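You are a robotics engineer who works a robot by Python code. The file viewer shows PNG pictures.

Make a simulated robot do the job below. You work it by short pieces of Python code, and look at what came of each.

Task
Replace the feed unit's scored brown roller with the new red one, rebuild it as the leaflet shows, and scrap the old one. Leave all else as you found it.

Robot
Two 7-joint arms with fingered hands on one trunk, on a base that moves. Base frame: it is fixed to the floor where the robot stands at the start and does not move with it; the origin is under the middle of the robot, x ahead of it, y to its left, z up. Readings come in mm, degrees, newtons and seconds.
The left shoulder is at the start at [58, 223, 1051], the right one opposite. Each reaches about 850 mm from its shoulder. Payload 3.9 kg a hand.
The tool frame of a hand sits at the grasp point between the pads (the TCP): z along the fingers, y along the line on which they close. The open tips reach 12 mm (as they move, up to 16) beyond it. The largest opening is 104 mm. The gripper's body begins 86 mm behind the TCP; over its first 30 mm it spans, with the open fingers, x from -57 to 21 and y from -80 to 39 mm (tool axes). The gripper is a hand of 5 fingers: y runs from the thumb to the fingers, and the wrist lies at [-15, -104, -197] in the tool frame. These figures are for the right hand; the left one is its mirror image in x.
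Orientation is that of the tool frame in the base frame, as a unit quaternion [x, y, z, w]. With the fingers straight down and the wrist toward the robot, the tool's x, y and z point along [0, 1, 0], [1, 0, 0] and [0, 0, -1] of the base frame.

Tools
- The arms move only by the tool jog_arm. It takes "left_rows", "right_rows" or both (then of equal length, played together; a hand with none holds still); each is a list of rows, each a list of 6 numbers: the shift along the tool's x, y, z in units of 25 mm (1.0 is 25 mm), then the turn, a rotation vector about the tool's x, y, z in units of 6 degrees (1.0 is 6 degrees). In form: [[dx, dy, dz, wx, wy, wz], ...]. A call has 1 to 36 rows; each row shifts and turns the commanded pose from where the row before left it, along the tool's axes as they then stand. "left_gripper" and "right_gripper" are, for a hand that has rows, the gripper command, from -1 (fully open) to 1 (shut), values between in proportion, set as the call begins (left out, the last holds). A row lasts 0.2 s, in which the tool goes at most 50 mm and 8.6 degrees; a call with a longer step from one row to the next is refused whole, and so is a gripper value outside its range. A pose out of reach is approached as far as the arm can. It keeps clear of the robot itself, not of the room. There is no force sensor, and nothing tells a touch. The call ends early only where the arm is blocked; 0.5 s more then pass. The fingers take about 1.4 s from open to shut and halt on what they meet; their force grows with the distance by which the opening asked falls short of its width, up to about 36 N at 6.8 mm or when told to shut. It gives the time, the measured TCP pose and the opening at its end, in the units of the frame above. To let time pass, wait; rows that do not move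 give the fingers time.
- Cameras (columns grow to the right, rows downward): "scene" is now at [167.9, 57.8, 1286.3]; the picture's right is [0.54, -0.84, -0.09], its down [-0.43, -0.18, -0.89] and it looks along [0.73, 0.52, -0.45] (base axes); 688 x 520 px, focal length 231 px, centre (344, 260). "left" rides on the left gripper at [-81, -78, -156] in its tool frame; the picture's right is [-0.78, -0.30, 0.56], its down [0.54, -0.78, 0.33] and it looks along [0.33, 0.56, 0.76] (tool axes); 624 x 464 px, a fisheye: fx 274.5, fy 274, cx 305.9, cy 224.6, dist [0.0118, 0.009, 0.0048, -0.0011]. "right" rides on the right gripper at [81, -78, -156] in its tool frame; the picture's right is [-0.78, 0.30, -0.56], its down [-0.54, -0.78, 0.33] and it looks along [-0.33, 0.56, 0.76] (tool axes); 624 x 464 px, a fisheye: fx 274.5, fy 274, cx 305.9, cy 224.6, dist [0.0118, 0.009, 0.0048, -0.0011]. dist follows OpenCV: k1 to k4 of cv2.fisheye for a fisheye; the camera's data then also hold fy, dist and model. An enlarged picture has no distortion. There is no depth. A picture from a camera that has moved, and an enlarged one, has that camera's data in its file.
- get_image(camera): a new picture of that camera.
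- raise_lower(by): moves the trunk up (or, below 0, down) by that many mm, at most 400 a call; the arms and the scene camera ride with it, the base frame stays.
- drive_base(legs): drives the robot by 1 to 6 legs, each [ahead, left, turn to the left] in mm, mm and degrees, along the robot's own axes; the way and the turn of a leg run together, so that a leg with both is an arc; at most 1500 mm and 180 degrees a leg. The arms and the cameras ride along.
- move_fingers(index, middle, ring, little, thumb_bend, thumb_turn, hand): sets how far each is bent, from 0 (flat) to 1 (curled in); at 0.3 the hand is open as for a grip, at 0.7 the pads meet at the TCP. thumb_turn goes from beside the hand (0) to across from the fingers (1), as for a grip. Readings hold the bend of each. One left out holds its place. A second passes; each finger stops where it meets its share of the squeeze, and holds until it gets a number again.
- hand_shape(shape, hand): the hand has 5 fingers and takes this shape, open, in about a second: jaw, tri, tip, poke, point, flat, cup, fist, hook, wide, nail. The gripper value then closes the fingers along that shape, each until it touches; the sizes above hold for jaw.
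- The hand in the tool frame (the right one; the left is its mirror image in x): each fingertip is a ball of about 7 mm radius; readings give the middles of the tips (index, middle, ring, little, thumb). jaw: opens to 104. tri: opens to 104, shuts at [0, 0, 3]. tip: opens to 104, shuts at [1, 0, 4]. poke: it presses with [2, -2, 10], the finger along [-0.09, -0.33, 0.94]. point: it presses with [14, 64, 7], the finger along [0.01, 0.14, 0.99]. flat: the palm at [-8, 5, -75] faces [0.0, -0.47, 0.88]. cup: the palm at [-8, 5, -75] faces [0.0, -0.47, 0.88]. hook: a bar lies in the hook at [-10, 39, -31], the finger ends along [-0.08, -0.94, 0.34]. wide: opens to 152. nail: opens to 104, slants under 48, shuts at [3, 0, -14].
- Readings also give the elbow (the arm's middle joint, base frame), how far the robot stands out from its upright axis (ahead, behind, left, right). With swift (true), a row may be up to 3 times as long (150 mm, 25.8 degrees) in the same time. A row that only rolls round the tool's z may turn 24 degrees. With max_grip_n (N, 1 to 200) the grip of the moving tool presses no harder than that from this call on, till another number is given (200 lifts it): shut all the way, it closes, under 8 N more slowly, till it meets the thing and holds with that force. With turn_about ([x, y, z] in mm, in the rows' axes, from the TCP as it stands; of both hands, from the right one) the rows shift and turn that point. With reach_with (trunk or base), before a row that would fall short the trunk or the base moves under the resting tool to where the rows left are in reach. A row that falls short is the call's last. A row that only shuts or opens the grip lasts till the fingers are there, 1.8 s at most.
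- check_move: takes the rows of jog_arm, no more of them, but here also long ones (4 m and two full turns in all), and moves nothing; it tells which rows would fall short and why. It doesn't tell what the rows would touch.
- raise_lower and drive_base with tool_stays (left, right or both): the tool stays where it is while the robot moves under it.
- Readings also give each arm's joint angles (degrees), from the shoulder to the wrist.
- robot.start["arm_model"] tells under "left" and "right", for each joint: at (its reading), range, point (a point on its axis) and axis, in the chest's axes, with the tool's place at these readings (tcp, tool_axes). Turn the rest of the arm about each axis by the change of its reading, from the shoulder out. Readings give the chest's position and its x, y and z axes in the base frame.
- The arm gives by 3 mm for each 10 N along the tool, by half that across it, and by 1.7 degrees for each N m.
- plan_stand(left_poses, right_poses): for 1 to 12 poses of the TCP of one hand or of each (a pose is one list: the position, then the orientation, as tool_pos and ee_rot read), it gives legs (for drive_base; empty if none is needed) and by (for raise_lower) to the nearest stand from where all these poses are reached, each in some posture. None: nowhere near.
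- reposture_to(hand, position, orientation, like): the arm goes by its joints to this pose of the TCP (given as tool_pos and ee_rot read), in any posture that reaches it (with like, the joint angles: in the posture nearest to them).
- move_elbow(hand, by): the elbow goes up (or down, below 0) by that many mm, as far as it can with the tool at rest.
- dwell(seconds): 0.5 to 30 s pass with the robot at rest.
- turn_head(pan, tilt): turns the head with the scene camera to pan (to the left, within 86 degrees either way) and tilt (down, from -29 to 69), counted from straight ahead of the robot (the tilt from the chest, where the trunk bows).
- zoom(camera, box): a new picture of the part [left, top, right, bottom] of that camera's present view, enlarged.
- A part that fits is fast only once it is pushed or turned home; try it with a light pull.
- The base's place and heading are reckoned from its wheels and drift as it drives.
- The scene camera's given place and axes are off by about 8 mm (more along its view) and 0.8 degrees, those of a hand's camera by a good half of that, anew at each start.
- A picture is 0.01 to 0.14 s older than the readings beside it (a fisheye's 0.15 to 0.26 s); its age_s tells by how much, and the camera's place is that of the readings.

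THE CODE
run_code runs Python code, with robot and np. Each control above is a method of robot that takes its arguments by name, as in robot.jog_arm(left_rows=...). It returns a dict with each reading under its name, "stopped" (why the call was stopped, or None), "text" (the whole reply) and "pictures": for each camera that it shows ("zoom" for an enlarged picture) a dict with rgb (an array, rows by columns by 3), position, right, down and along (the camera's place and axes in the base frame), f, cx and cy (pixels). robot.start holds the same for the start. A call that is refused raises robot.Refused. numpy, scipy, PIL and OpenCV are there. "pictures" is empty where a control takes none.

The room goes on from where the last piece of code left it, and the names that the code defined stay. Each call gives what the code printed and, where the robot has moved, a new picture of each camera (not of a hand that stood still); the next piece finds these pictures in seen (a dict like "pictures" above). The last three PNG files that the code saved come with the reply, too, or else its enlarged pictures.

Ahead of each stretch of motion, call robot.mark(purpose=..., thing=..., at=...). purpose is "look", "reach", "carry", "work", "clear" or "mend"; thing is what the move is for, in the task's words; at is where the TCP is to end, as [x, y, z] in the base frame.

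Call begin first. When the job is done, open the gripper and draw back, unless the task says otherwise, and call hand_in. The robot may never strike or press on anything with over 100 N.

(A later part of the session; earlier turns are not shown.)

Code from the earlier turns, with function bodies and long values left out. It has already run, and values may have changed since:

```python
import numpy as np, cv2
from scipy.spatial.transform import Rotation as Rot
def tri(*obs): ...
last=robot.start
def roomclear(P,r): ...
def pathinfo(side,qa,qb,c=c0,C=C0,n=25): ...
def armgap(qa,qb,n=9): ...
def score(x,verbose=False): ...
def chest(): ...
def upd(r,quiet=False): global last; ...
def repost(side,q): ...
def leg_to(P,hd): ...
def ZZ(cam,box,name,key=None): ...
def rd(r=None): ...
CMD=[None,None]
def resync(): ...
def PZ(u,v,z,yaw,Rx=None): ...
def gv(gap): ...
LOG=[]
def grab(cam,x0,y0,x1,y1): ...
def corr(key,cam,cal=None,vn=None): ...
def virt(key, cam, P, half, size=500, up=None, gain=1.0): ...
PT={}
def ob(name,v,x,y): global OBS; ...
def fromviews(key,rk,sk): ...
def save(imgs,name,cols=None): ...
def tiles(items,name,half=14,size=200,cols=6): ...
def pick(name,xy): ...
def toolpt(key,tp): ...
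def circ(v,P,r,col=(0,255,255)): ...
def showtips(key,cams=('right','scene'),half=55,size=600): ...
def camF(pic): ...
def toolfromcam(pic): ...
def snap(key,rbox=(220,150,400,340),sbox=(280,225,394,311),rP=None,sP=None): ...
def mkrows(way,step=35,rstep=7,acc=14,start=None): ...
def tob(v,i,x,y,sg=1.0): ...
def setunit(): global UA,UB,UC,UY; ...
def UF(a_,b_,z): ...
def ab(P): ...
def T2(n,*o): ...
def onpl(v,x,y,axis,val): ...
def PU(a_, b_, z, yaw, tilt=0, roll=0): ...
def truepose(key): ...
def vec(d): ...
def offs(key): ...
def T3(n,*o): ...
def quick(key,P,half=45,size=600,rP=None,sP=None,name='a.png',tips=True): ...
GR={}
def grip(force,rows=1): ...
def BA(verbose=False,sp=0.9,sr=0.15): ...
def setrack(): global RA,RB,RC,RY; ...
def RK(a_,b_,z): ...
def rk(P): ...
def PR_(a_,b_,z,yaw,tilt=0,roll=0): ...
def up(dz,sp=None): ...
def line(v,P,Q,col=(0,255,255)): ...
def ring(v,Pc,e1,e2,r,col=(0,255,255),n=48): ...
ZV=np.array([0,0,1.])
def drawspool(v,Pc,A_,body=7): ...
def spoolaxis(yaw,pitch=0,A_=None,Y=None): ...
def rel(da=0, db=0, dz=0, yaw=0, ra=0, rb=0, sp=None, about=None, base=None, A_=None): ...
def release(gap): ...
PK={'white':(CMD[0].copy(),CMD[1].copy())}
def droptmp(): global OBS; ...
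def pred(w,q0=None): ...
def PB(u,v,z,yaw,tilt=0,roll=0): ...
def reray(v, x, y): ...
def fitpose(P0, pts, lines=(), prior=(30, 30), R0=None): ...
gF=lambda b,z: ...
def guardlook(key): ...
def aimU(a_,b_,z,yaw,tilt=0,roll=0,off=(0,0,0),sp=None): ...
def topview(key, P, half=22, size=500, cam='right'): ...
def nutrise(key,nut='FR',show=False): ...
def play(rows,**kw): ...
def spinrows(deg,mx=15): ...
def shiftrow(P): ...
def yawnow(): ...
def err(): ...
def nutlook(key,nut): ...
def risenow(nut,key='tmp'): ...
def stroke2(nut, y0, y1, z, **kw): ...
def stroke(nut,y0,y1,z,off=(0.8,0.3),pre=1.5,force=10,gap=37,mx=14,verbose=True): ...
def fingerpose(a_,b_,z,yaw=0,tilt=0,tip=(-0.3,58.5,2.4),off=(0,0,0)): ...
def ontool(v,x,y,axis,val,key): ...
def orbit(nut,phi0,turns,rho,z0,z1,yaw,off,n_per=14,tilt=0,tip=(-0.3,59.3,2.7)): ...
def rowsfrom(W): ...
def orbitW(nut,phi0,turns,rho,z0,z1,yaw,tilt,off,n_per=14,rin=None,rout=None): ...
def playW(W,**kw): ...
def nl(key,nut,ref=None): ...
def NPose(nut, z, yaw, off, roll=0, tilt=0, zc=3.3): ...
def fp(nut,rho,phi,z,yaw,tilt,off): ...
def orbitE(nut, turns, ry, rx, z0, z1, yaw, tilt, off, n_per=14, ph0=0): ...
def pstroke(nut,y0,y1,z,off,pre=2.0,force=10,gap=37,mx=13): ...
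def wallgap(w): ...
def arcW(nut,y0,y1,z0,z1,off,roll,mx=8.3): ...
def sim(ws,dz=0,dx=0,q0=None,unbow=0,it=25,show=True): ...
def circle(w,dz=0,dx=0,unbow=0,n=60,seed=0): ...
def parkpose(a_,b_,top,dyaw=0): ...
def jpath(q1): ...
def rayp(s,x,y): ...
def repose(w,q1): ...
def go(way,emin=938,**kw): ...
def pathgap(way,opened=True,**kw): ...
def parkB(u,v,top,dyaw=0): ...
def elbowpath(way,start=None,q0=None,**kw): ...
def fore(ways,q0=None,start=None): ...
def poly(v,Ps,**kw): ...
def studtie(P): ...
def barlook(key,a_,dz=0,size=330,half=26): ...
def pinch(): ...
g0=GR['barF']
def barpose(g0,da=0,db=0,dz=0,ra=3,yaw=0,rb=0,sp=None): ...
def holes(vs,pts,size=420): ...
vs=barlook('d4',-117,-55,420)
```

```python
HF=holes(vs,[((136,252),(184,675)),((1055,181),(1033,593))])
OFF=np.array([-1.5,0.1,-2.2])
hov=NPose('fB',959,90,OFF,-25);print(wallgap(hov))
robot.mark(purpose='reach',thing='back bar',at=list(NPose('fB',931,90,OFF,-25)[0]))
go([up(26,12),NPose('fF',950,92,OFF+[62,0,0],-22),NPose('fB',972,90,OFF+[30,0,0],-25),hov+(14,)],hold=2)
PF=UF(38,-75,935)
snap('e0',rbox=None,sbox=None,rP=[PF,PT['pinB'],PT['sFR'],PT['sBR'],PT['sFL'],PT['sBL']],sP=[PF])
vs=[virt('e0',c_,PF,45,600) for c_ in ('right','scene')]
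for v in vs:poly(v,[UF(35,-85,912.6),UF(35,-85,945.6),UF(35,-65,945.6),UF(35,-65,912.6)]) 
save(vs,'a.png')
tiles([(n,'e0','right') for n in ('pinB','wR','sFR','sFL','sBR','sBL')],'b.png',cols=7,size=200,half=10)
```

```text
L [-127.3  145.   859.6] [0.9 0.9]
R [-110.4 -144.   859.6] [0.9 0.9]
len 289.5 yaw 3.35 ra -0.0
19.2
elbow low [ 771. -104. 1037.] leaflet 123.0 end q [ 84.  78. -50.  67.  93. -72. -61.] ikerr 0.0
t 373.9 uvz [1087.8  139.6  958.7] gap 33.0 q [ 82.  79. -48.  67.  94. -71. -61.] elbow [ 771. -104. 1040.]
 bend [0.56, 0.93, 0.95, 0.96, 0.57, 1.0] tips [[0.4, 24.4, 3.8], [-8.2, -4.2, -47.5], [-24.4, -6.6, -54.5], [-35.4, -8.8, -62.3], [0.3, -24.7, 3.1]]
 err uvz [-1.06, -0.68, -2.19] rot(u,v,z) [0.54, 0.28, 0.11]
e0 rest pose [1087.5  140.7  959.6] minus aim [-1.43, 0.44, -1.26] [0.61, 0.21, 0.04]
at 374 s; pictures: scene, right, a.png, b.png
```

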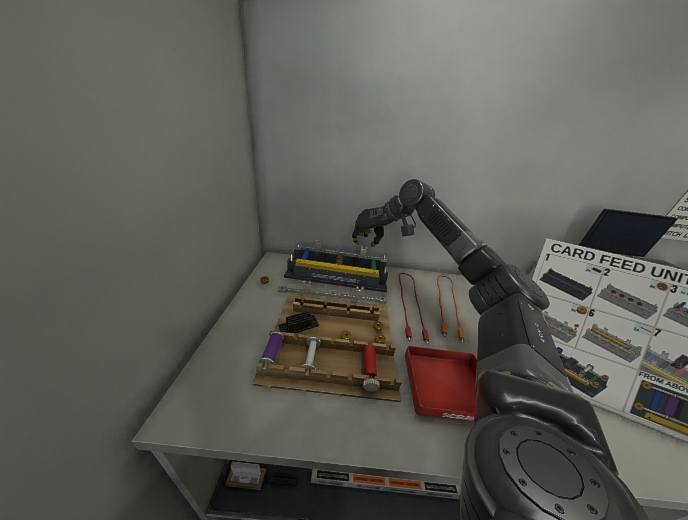

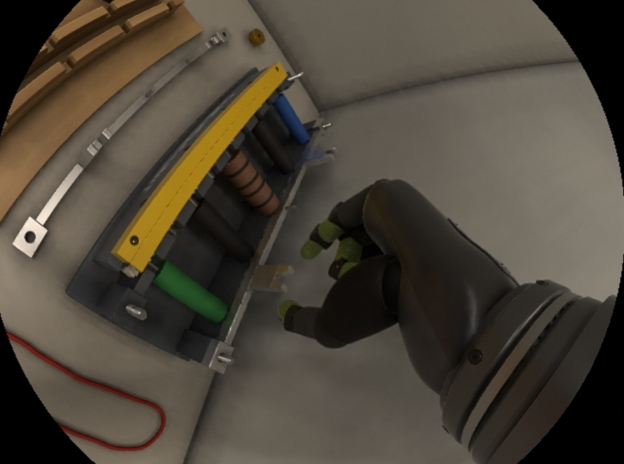

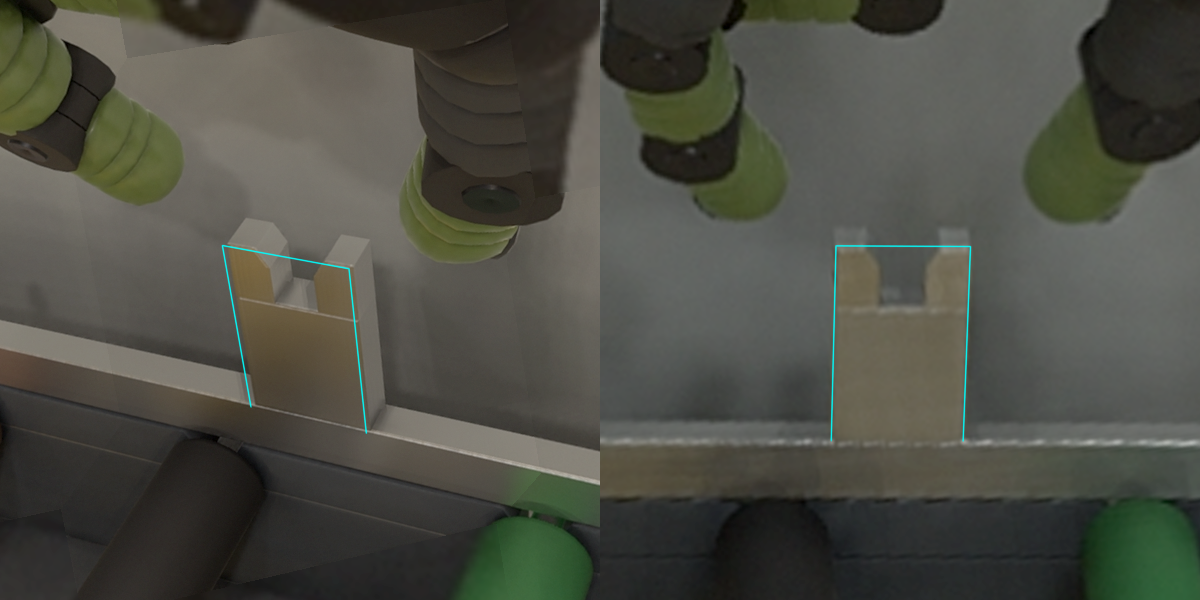

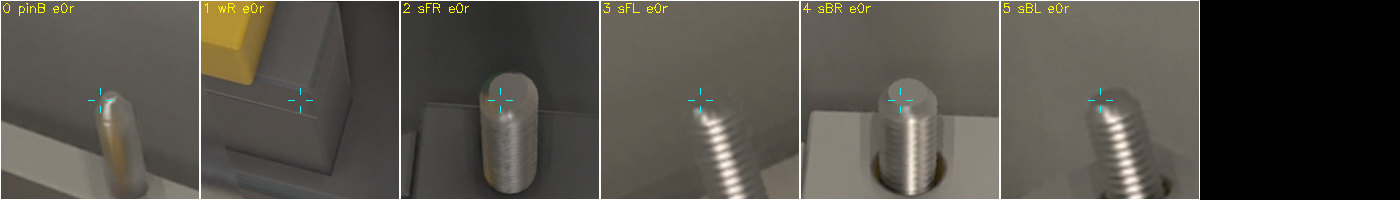

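```python
pick('b.png',[(110,97),(316,93),(510,87),(704,102),(907,92),(1113,98)]);BA();d,_=offs('e0')
OFF=np.array([d[0]*0.7-0.45,0.2,-2.0]);print(OFF)
go([NPose('fB',931.3,90,OFF,-25)+(10,)])
grip(25);print(err());GR['barB']=g1=(CMD[0].copy(),CMD[1].copy())
robot.mark(purpose='carry',thing='back bar',at=list(barpose(g1,-124,0,-52)[0]))
go([barpose(g1,0,0,4,2.6),barpose(g1,0,0,12,3.0)],step=3,rstep=1.5,hold=2)
vs=barlook('e1',38,8,420)
```

```text
cost 103.1 right [2.12, 2.36, -3.57, 0.34, -0.26, 0.03] scene [-3.26, -0.96, -6.92, 0.04, -0.42, 0.74] worst [('wL', 'm1', 'r', 0.96), ('tF', 'm1', 'r', 0.58), ('rBR', 'p2', 'r', 0.52)]
unit centre [1054.5  217.1    0. ] yaw -2.74
e0 true [ 35.7 -74.  959.5] true-aim [-2.29, 1.08, -1.36] rot [0.62, 0.23, -0.08]
[-2.1  0.2 -2. ]
elbow low [ 767. -112. 1032.] leaflet 119.0 end q [ 79.  79. -49.  68.  95. -67. -61.] ikerr 0.0
t 375.2 uvz [1087.2  139.5  931. ] gap 33.0 q [ 78.  80. -49.  69.  97. -66. -62.] elbow [ 765. -111. 1033.]
 bend [0.56, 0.93, 0.95, 0.96, 0.57, 1.0] tips [[0.4, 24.4, 3.8], [-8.2, -4.2, -47.5], [-24.4, -6.6, -54.5], [-35.4, -8.8, -62.3], [0.3, -24.7, 3.1]]
 err uvz [-2.3, -0.63, -1.99] rot(u,v,z) [0.4, 0.17, 0.1]
t 376.8 uvz [1087.5  139.5  930.7] gap 11.9 q [ 77.  80. -49.  69.  97. -66. -62.] elbow [ 765. -111. 1033.]
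 bend [0.65, 0.96, 0.99, 1.0, 0.62, 1.0] tips [[1.7, 11.9, 4.1], [-8.7, -2.6, -51.6], [-24.0, -6.8, -61.0], [-35.8, -7.8, -68.0], [1.0, -16.1, 1.5]]
[-2.  -0.7 -2.3]
elbow low [ 765. -113. 1032.] leaflet 121.0 end q [ 78.  80. -48.  68.  98. -66. -62.] ikerr 0.0
t 378.3 uvz [1088.4  140.8  942.2] gap 11.5 q [ 77.  81. -48.  68.  99. -66. -63.] elbow [ 761. -110. 1032.]
 bend [0.64, 1.0, 1.0, 1.0, 0.63, 1.0] tips [[1.0, 13.1, 3.5], [-8.8, -4.0, -59.2], [-24.8, -4.9, -65.7], [-36.6, -5.3, -69.5], [-1.3, -15.2, 1.3]]
 err uvz [-1.09, 0.87, -2.79] rot(u,v,z) [0.06, 0.43, 0.22]
e1 rest pose [1088.3  142.2  941.3] minus aim [-1.24, 2.22, -3.68] [0.23, 0.38, 0.21]
at 378 s; pictures: scene, right, a.png
```

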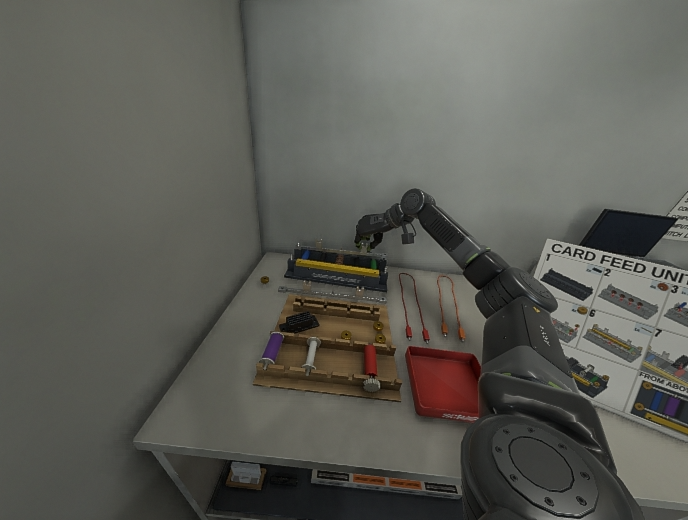

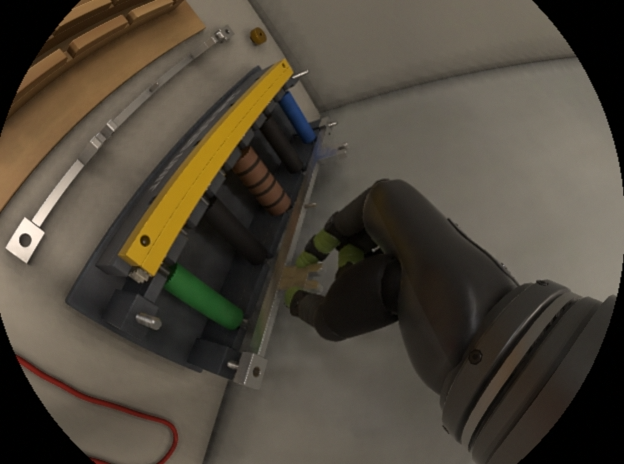

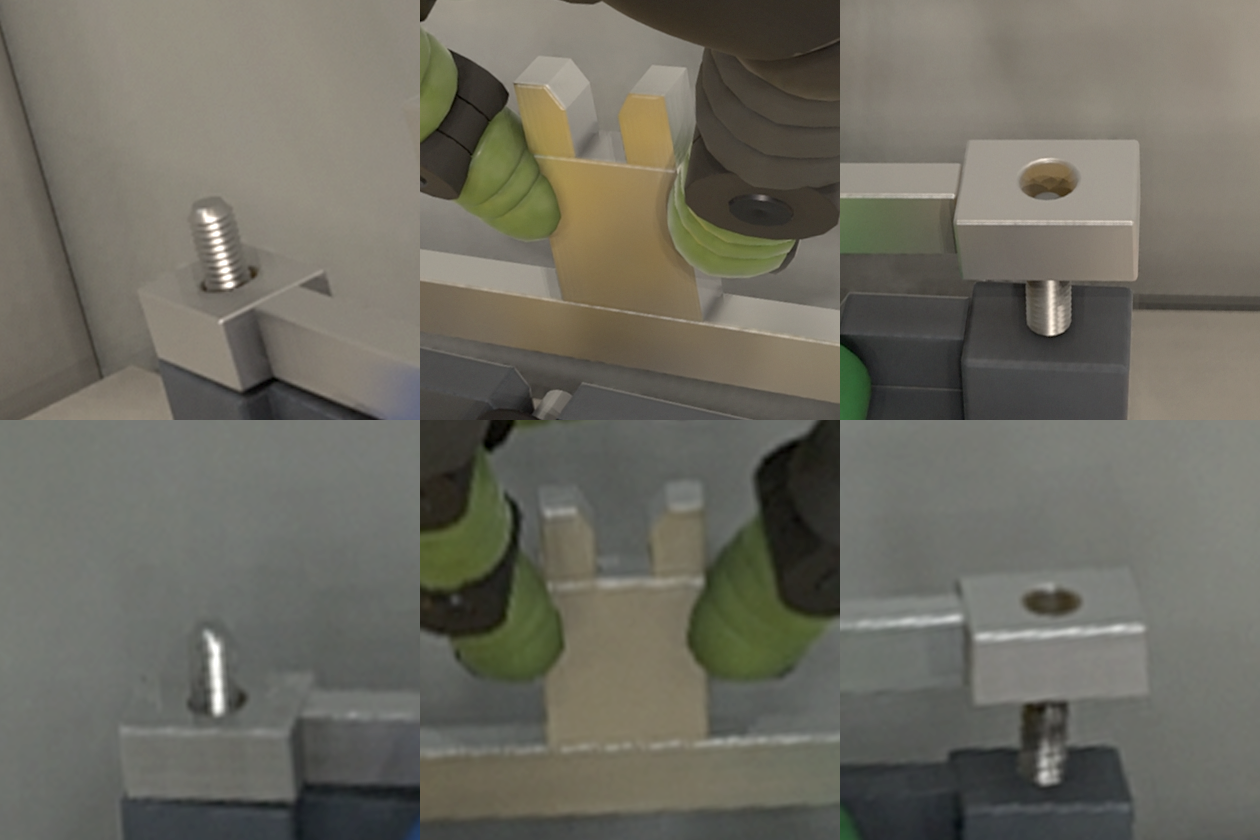

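```python
go([barpose(g1,0,0,12.5,3.6,4.0)],step=3,rstep=1.5,hold=2)
vs=barlook('e2',38,8,420)
```

```text
elbow low [ 766. -112. 1033.] leaflet 121.0 end q [ 78.  80. -47.  65. 101. -68. -68.] ikerr 0.0
t 379.4 uvz [1086.6  139.8  942.2] gap 11.5 q [ 77.  80. -47.  66. 102. -68. -68.] elbow [ 767. -113. 1033.]
 bend [0.63, 1.0, 1.0, 1.0, 0.63, 1.0] tips [[1.1, 13.3, 5.0], [-9.4, -2.1, -58.6], [-25.5, -3.8, -65.9], [-36.6, -5.3, -69.5], [0.5, -14.1, 1.9]]
 err uvz [-2.9, 0.01, -3.28] rot(u,v,z) [0.11, 0.17, -0.05]
e2 rest pose [1087.3  140.9  942.9] minus aim [-2.2, 1.09, -2.56] [0.15, 0.34, -0.23]
at 379 s; pictures: scene, right, a.png
```

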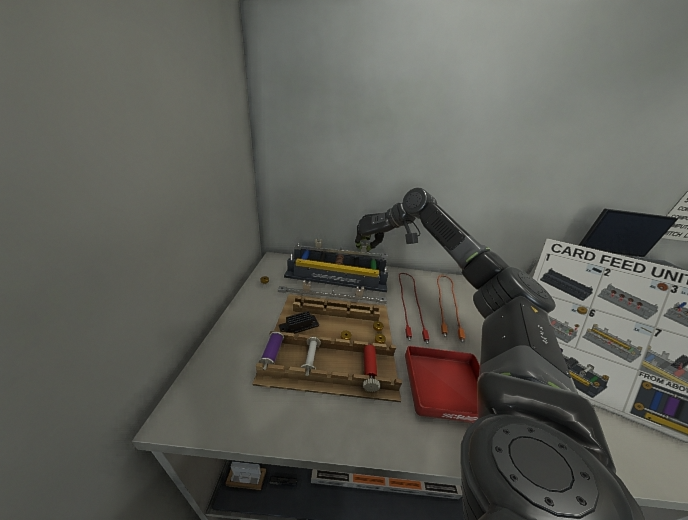

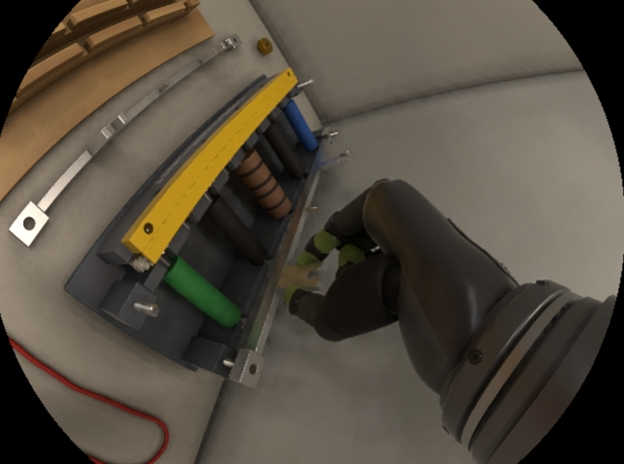

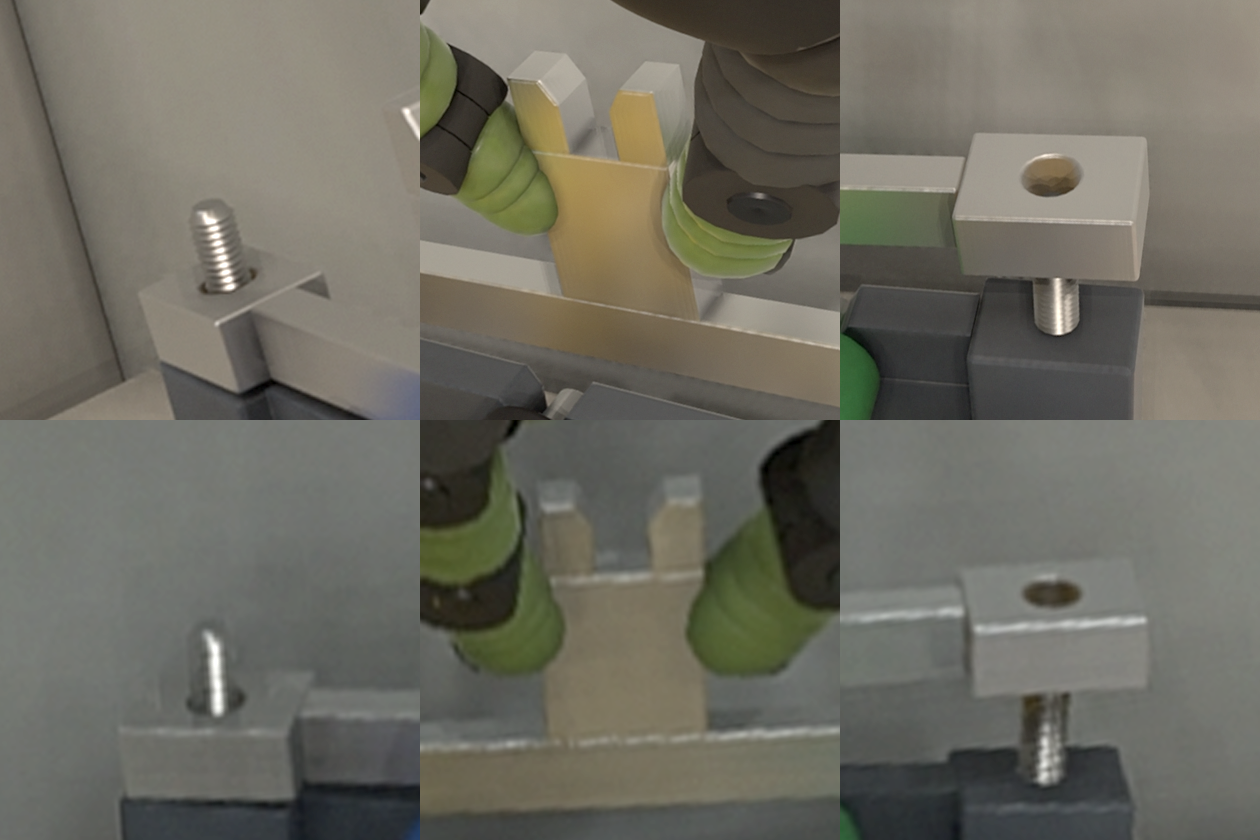

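```python
go([barpose(g1,0,1.1,11.5,6.3,4.0)],step=2,rstep=1.2,hold=2)
vs=barlook('e3',38,8,420)
```

```text
elbow low [ 765. -113. 1033.] leaflet 121.0 end q [ 76.  81. -46.  66. 105. -66. -70.] ikerr 0.0
t 380.5 uvz [1088.2  140.5  942.2] gap 11.6 q [ 75.  82. -46.  66. 106. -65. -69.] elbow [ 762. -120. 1036.]
 bend [0.64, 1.0, 1.0, 1.0, 0.62, 1.0] tips [[1.1, 13.4, 5.4], [-9.4, -2.1, -58.6], [-25.5, -3.8, -65.9], [-36.6, -5.3, -69.5], [1.5, -15.5, 1.7]]
 err uvz [-1.39, -0.29, -2.27] rot(u,v,z) [0.09, 0.18, -0.26]
e3 rest pose [1087.8  140.6  940.8] minus aim [-1.81, -0.13, -3.69] [0.2, 0.25, -0.46]
at 381 s; pictures: scene, a.png
```

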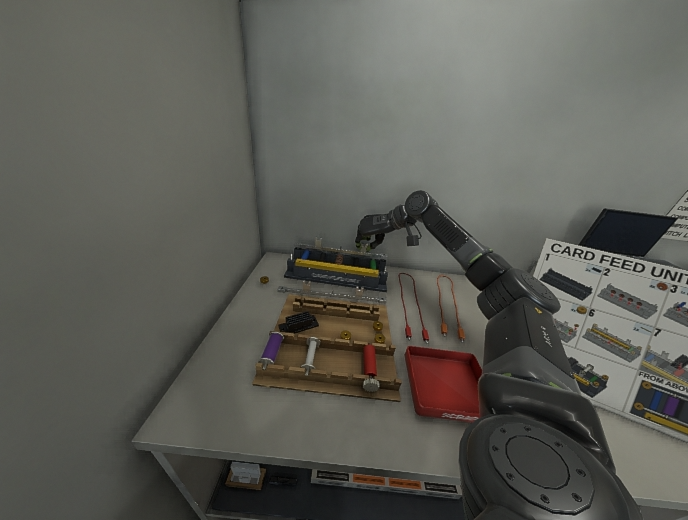

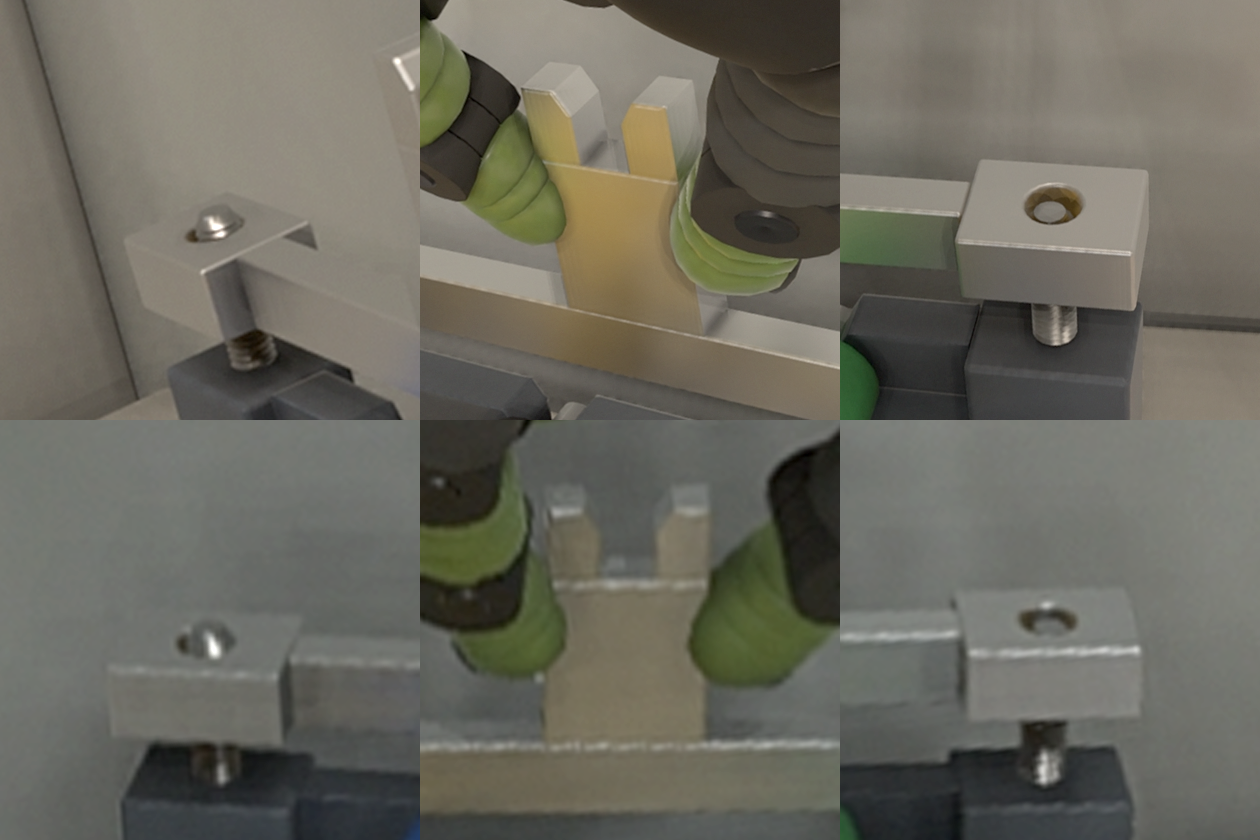

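```python
go([barpose(g1,0,0.8,26,7.0,4.0,sp=5),barpose(g1,-3,0.8,42,7.0,4.0,sp=10)],step=10,rstep=3,hold=2)
vs=barlook('e4',35,38,420,34)
```

```text
elbow low [ 764. -118. 1034.] leaflet 121.0 end q [ 80.  80. -45.  65. 102. -70. -67.] ikerr 0.0
t 382.2 uvz [1086.4  140.4  972.3] gap 12.0 q [ 79.  80. -44.  65. 104. -70. -68.] elbow [ 760. -112. 1038.]
 bend [0.65, 1.0, 1.0, 1.0, 0.62, 1.0] tips [[1.1, 11.8, 4.0], [-9.4, -2.1, -58.6], [-25.5, -3.8, -65.9], [-36.6, -5.3, -69.5], [-2.2, -16.3, 1.8]]
 err uvz [-0.16, -0.23, -2.66] rot(u,v,z) [0.51, 0.16, 0.13]
e4 rest pose [1085.   140.4  973.9] minus aim [-1.62, -0.21, -1.05] [0.54, 0.33, -0.03]
at 382 s; pictures: scene, right, a.png
```

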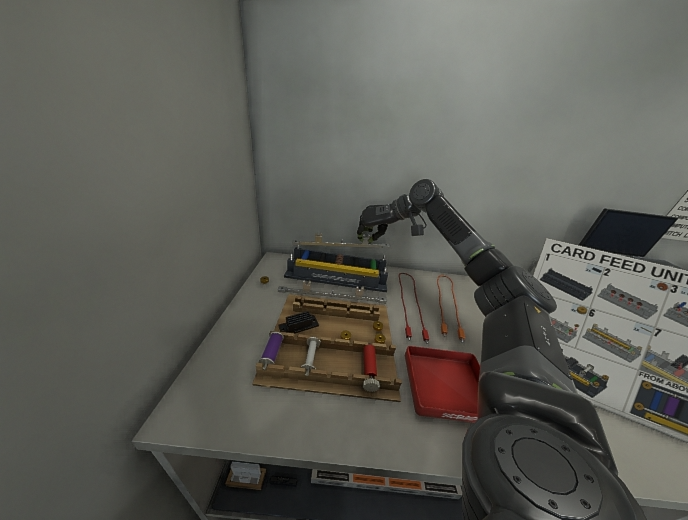

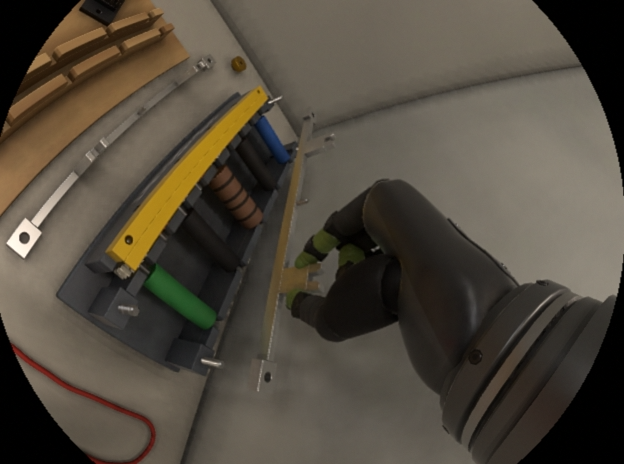

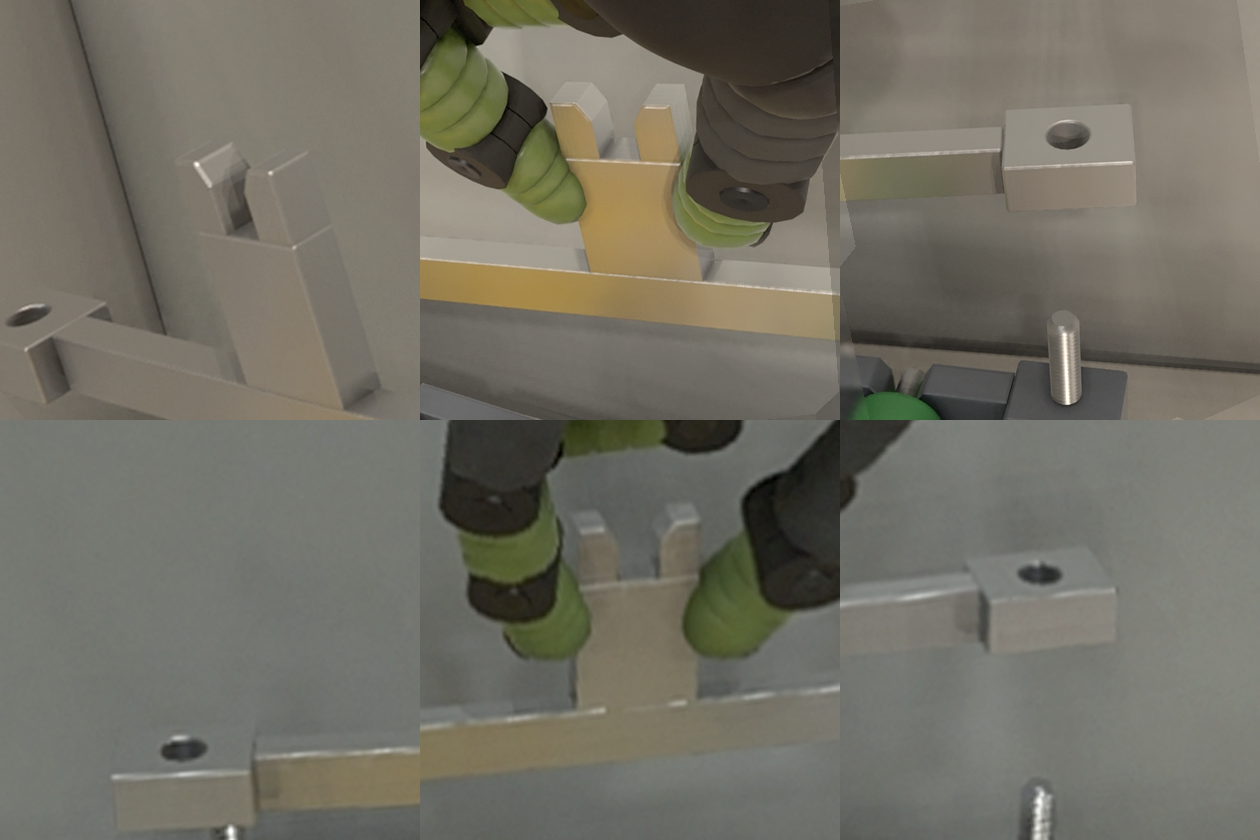

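```python
H=holes(vs,[((28,315),(184,748)),((1068,134),(1040,573))])
for i,p in ((0,(28,315)),(3,(184,328))):print([onpl(vs[i],*p,2,z).round(1).tolist() for z in (940,945,950)])
print(ab(pinch()))
```

```text
L [ -1.1 140.3 950.3] [0.2 0.2]
R [  52.  -144.9  955.5] [0.3 0.3]
len 290.1 yaw 10.67 ra -1.03
[[7.6, 167.4, 940.0], [3.5, 154.5, 945.0], [-0.6, 141.6, 950.0]]
[[18.2, 145.6, 940.0], [8.6, 142.9, 945.0], [-1.0, 140.3, 950.0]]
[ 37.1 -74.4 972. ]
at 382 s; pictures: none, as the robot has not moved
```

```python
def barfit(vs,obs,a_,dz,size=420):
    # obs: (view index,x,y,bar point) ; bar frame origin at its bottom centre
    return fitpose(UF(a_,0,902.6+dz),[(vs[i],x%size,y%size,p) for i,x,y,p in obs])
HL,HR=(0,144.6,9),(0,-144.6,9)
T_=barfit(vs,[(0,28,315,HL),(3,184,748,HL),(2,1068,134,HR),(5,1040,573,HR),(1,589,272,(-3,-65,10)),(1,700,281,(-3,-85,10)),(1,552,104,(-3,-65,43)),(4,574,709,(-3,-65,10)),(4,697,703,(-3,-85,10)),(4,577,531,(-3,-65,43)),(4,701,522,(-3,-85,43))],35,38)
print(ab(T_[0]+T_[1]@np.array([0,-75,25])))
```

```text
shift [-9.77, -1.98, 3.31] rot(a,b,z) [-0.73, -4.32, 10.25] sd [0.26, 0.11, 0.16, 0.09, 0.57, 0.11] maxres 1.17
[ 36.6 -75.6 970.3]
at 382 s; pictures: none, as the robot has not moved
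```

```python
def hold(T_):
    global HELD
    HELD=(T_[1].T@(CMD[0]-T_[0]),T_[1].T@CMD[1])
def objR(yaw=0,ra=0,rb=0,A_=None):
    A_=UA if A_ is None else A_;Ru=np.stack([A_,np.cross(ZV,A_),ZV],1);return Ru@Rot.from_euler('xyz',[ra,rb,yaw],degrees=True).as_matrix()
def put(a_,b_,z,yaw=0,ra=0,rb=0,sp=None,rack=False):
    P=RK(a_,b_,z) if rack else UF(a_,b_,z);Ro=objR(yaw,ra,rb,(RK(1,0,0)-RK(0,0,0)) if rack else None)
    w=(P+Ro@HELD[0],Ro@HELD[1]);return w+(sp,) if sp else w
hold(T_)
go([put(-20,0,948,5,0,-3),put(-78,0,944,1.4,0,-1.5),put(-88,0,925,1.4,0,-1)+(16,),put(-88,0,905,1.4,0,-1,sp=12)],step=20,rstep=3,hold=2)
vs=barlook('e5',-88,0,420,30)
```

```text
elbow low [ 760. -125. 1039.] leaflet 125.0 end q [ 70. 103. -55. 105. 103. -45. -36.] ikerr 0.0
t 384.7 uvz [962.5 146.5 931.8] gap 12.0 q [ 73. 103. -58. 105. 104. -45. -38.] elbow [ 689. -202. 1080.]
 bend [0.65, 1.0, 1.0, 1.0, 0.62, 1.0] tips [[1.1, 11.8, 4.0], [-9.4, -2.1, -58.6], [-25.5, -3.8, -65.9], [-36.6, -5.3, -69.5], [3.0, -16.2, 2.8]]
 err uvz [-1.42, -0.6, -2.93] rot(u,v,z) [0.14, -0.0, 0.36]
e5 rest pose [962.2 146.3 933.5] minus aim [-1.76, -0.87, -1.19] [0.25, 0.13, 0.03]
at 385 s; pictures: scene, right, a.png
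```

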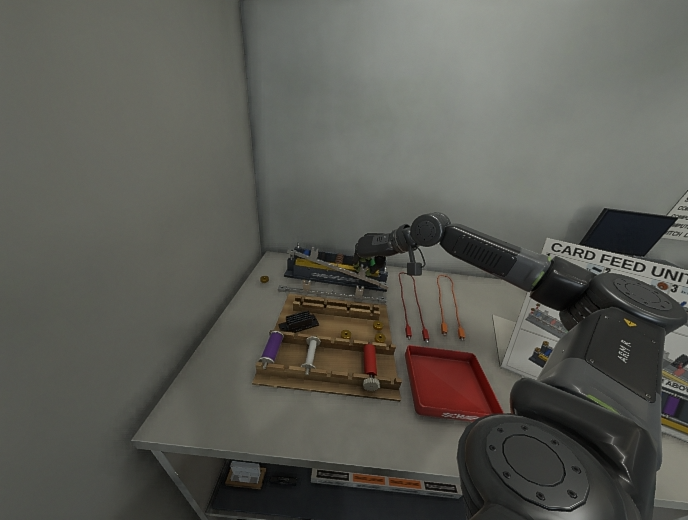

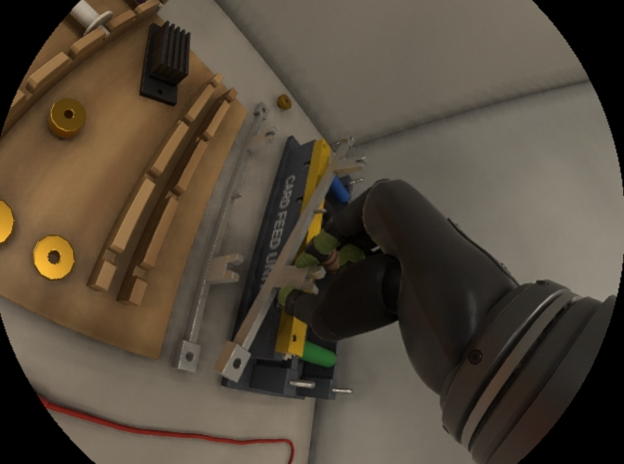

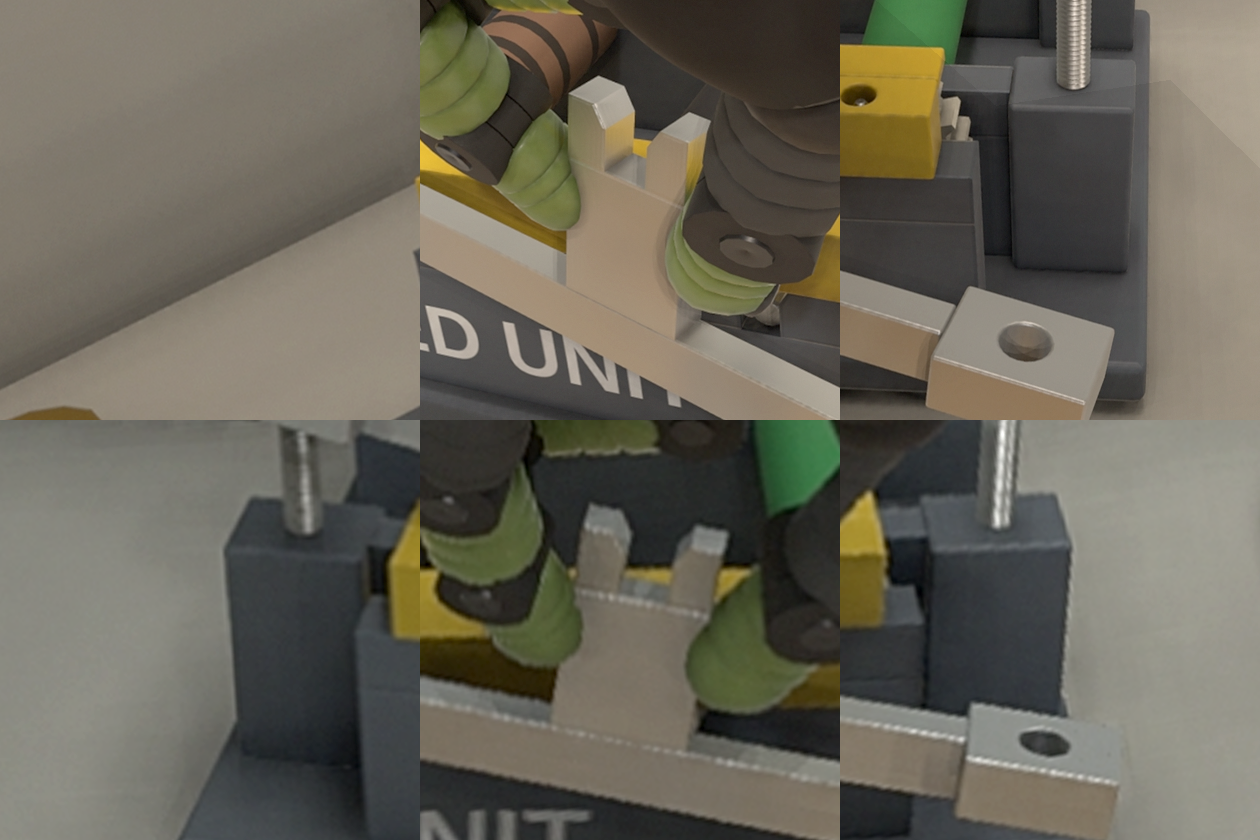

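```python
E=[UF(-40,140,930),UF(-88,-75,930),UF(-100,-144,905)]
snap('e6',rbox=None,sbox=None,rP=E+[UF(-50,75,940)],sP=E+[UF(-50,75,940)])
vs=[virt('e6',c_,P,38,420,gain=1.15) for c_ in ('right','scene') for P in E];save(vs,'a.png',3)
save([virt('e6',c_,UF(-55,60,915),120,(700,420),gain=1.15) for c_ in ('right','scene')],'b.png',2)
```

```text
e6 rest pose [962.2 146.3 933.5] minus aim [-1.76, -0.87, -1.19] [0.25, 0.13, 0.03]
at 385 s; pictures: a.png, b.png
```

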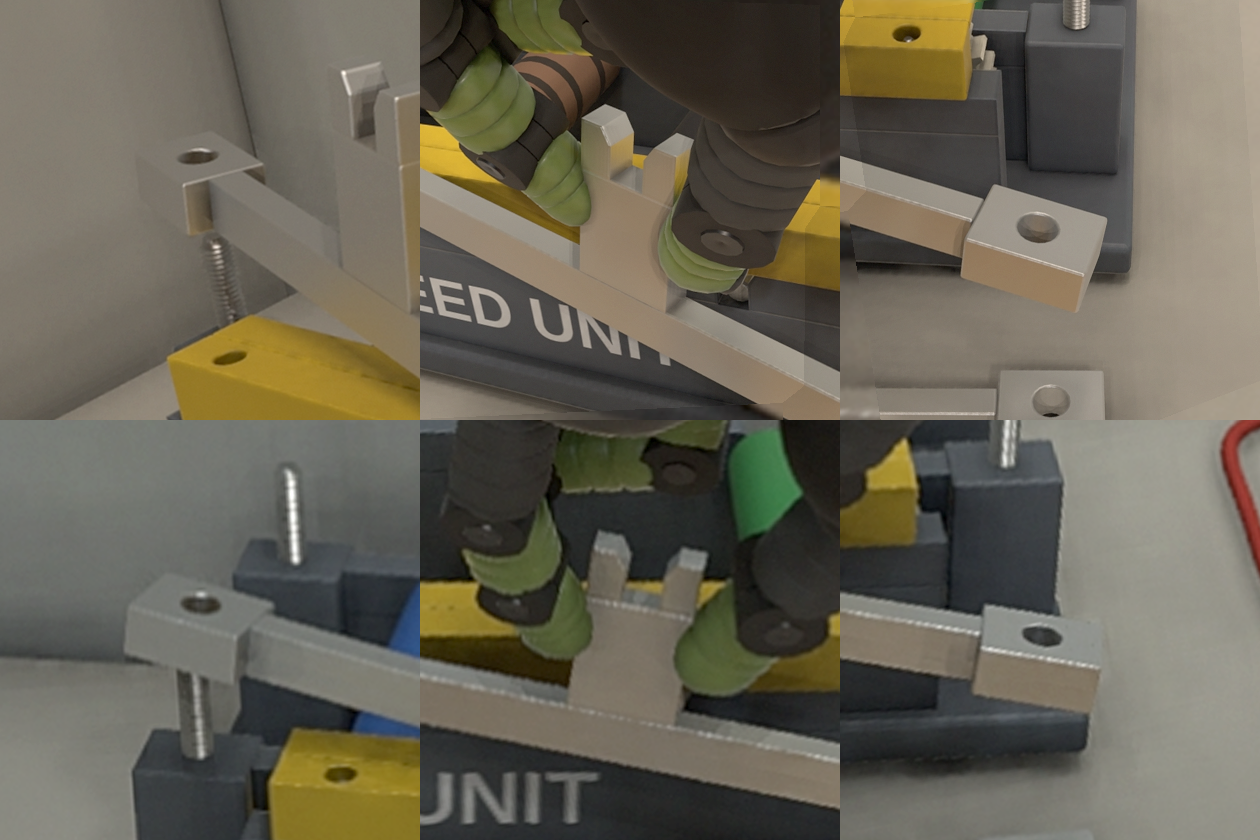

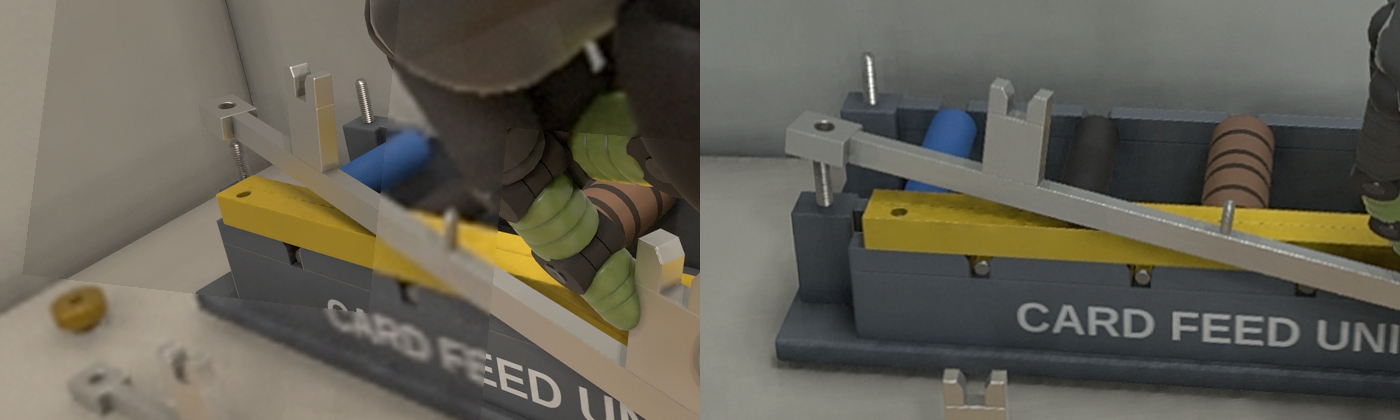

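```python
H=holes(vs,[((197,156),(200,603)),((1038,227),(1042,635))])
T_=barfit(vs,[(0,197,156,HL),(3,200,603,HL),(2,1038,227,HR),(5,1042,635,HR),(1,581,268,(-3,-65,10)),(1,666,310,(-3,-85,10)),(1,583,119,(-3,-65,43)),(4,569,706,(-3,-65,10)),(4,675,723,(-3,-85,10)),(4,594,546,(-3,-65,43)),(4,700,566,(-3,-85,43))],-70,8)
print([ab(T_[0]+T_[1]@np.array([0,b_,0])) for b_ in (-145,-75,0,40,75,145)])
print([(round(l[0],1),l[5]) for l in LOG[-8:]]);print(last['right_bend'])
```

```text
L [-40.6 140.9 938.3] [2.2 2.2]
R [-106.2 -141.9  907.7] [0.7 0.7]
len 292.0 yaw -13.3 ra 6.2
shift [-3.42, -0.1, 2.7] rot(a,b,z) [7.06, 2.89, -12.1] sd [0.29, 0.12, 0.2, 0.1, 0.56, 0.1] maxres 1.76
[array([-104.2, -140.8,  896.4]), array([-89.3, -72.9, 904.6]), array([-73.4,  -0.1, 913.3]), array([-64.9,  38.7, 918. ]), array([-57.5,  72.7, 922. ]), array([-42.7, 140.6, 930.2])]
[(369.2, 13.1), (373.9, 33.0), (375.2, 33.0), (378.3, 11.5), (379.4, 11.5), (380.5, 11.6), (382.2, 12.0), (384.7, 12.0)]
[0.65, 1.0, 1.0, 1.0, 0.62, 1.0]
at 385 s; pictures: none, as the robot has not moved
```

```python
hold(T_)
robot.mark(purpose='mend',thing='back bar',at=list(put(-88,0,851,1.4)[0]))
go([put(-75,0,919,-11,7,3),put(-88,0,916,1.4,5,1)],step=4,rstep=1.3,hold=2)
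def barlook2(key,Tg,size=420,half=30):
    E=[Tg[0]+Tg[1]@np.array(p) for p in ((0,144.6,9),(0,-75,25),(0,-144.6,9))]
    snap(key,rbox=None,sbox=None,rP=E,sP=E)
    vs=[virt(key,c_,P,half,size,gain=1.15) for c_ in ('right','scene') for P in E];save(vs,'a.png',3);return vs
def objnow():
    Ro=CMD[1]@HELD[1].T;return (CMD[0]-Ro@HELD[0],Ro)
vs=barlook2('e7',objnow())
```

```text
elbow low [ 701. -196. 1072.] leaflet 163.0 end q [ 76. 100. -58.  98. 114. -53. -59.] ikerr 0.0
t 387.6 uvz [964.2 145.8 937.2] gap 11.4 q [ 76. 101. -59.  99. 115. -52. -60.] elbow [ 698. -196. 1076.]
 bend [0.65, 1.0, 1.0, 1.0, 0.62, 1.0] tips [[1.1, 11.8, 4.0], [-9.4, -2.1, -58.6], [-25.5, -3.8, -65.9], [-36.6, -5.3, -69.5], [-0.9, -15.9, 1.6]]
 err uvz [-1.52, -0.81, -2.53] rot(u,v,z) [0.31, -0.05, 0.1]
e7 rest pose [964.4 145.2 936.7] minus aim [-1.35, -1.42, -3.04] [0.33, 0.18, -0.1]
at 388 s; pictures: scene, right, a.png
```

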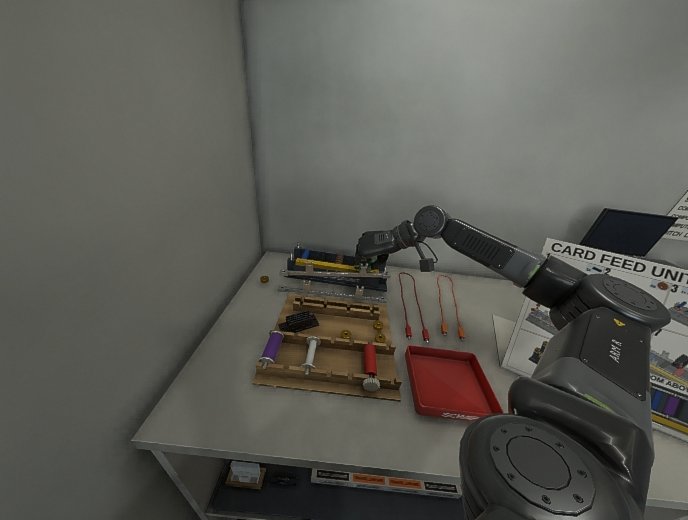

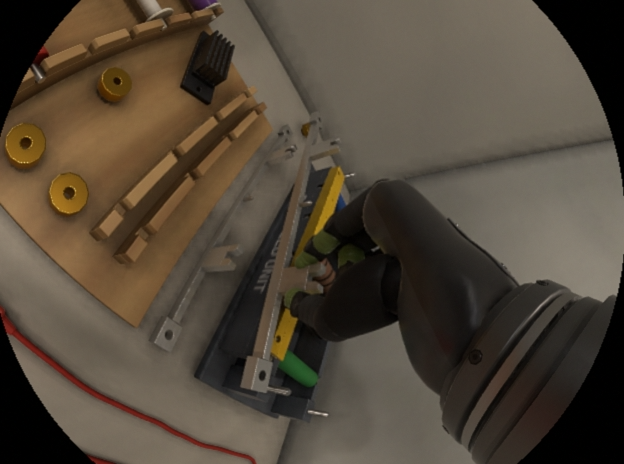

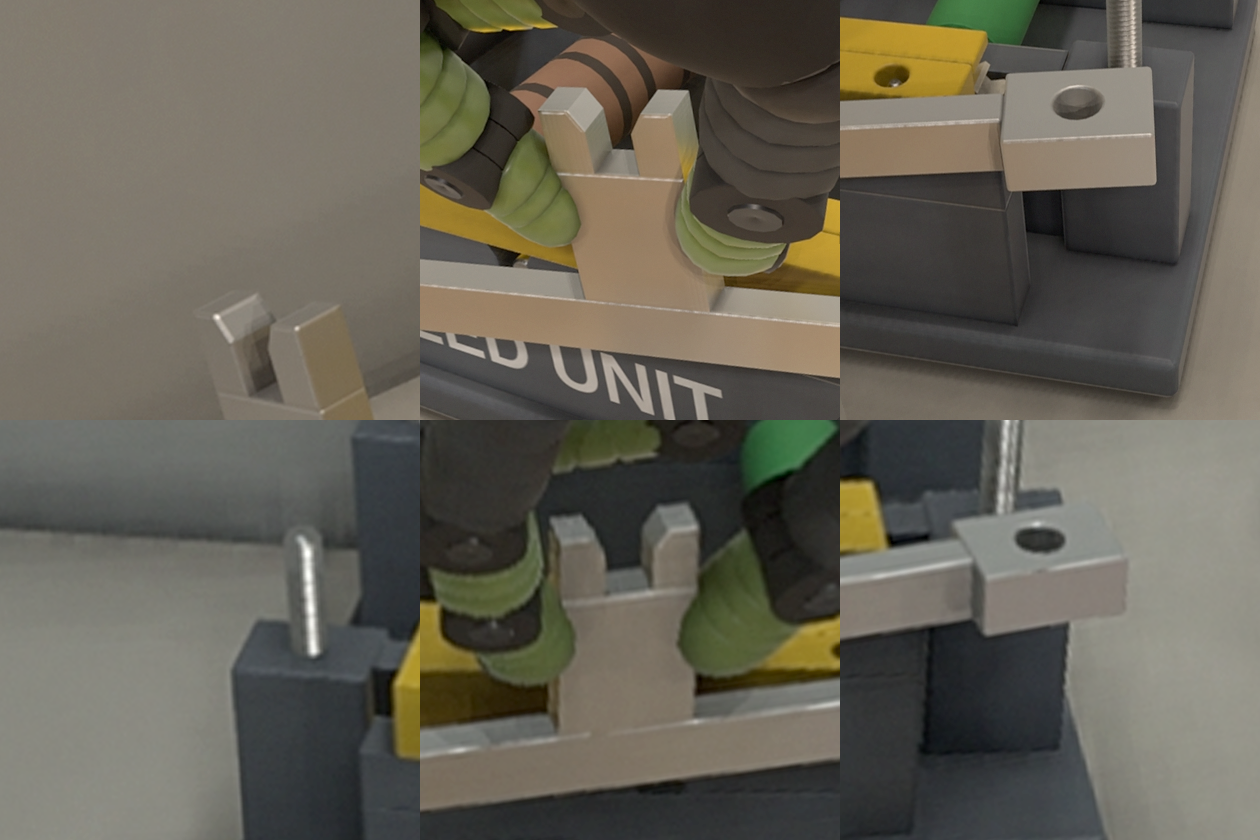

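```python
vs=barlook2('e8',(UF(-102,0,910),objR(10,-1,0)),half=34)
```

```text
e8 rest pose [964.4 145.2 936.7] minus aim [-1.35, -1.42, -3.04] [0.33, 0.18, -0.1]
at 388 s; pictures: a.png
```

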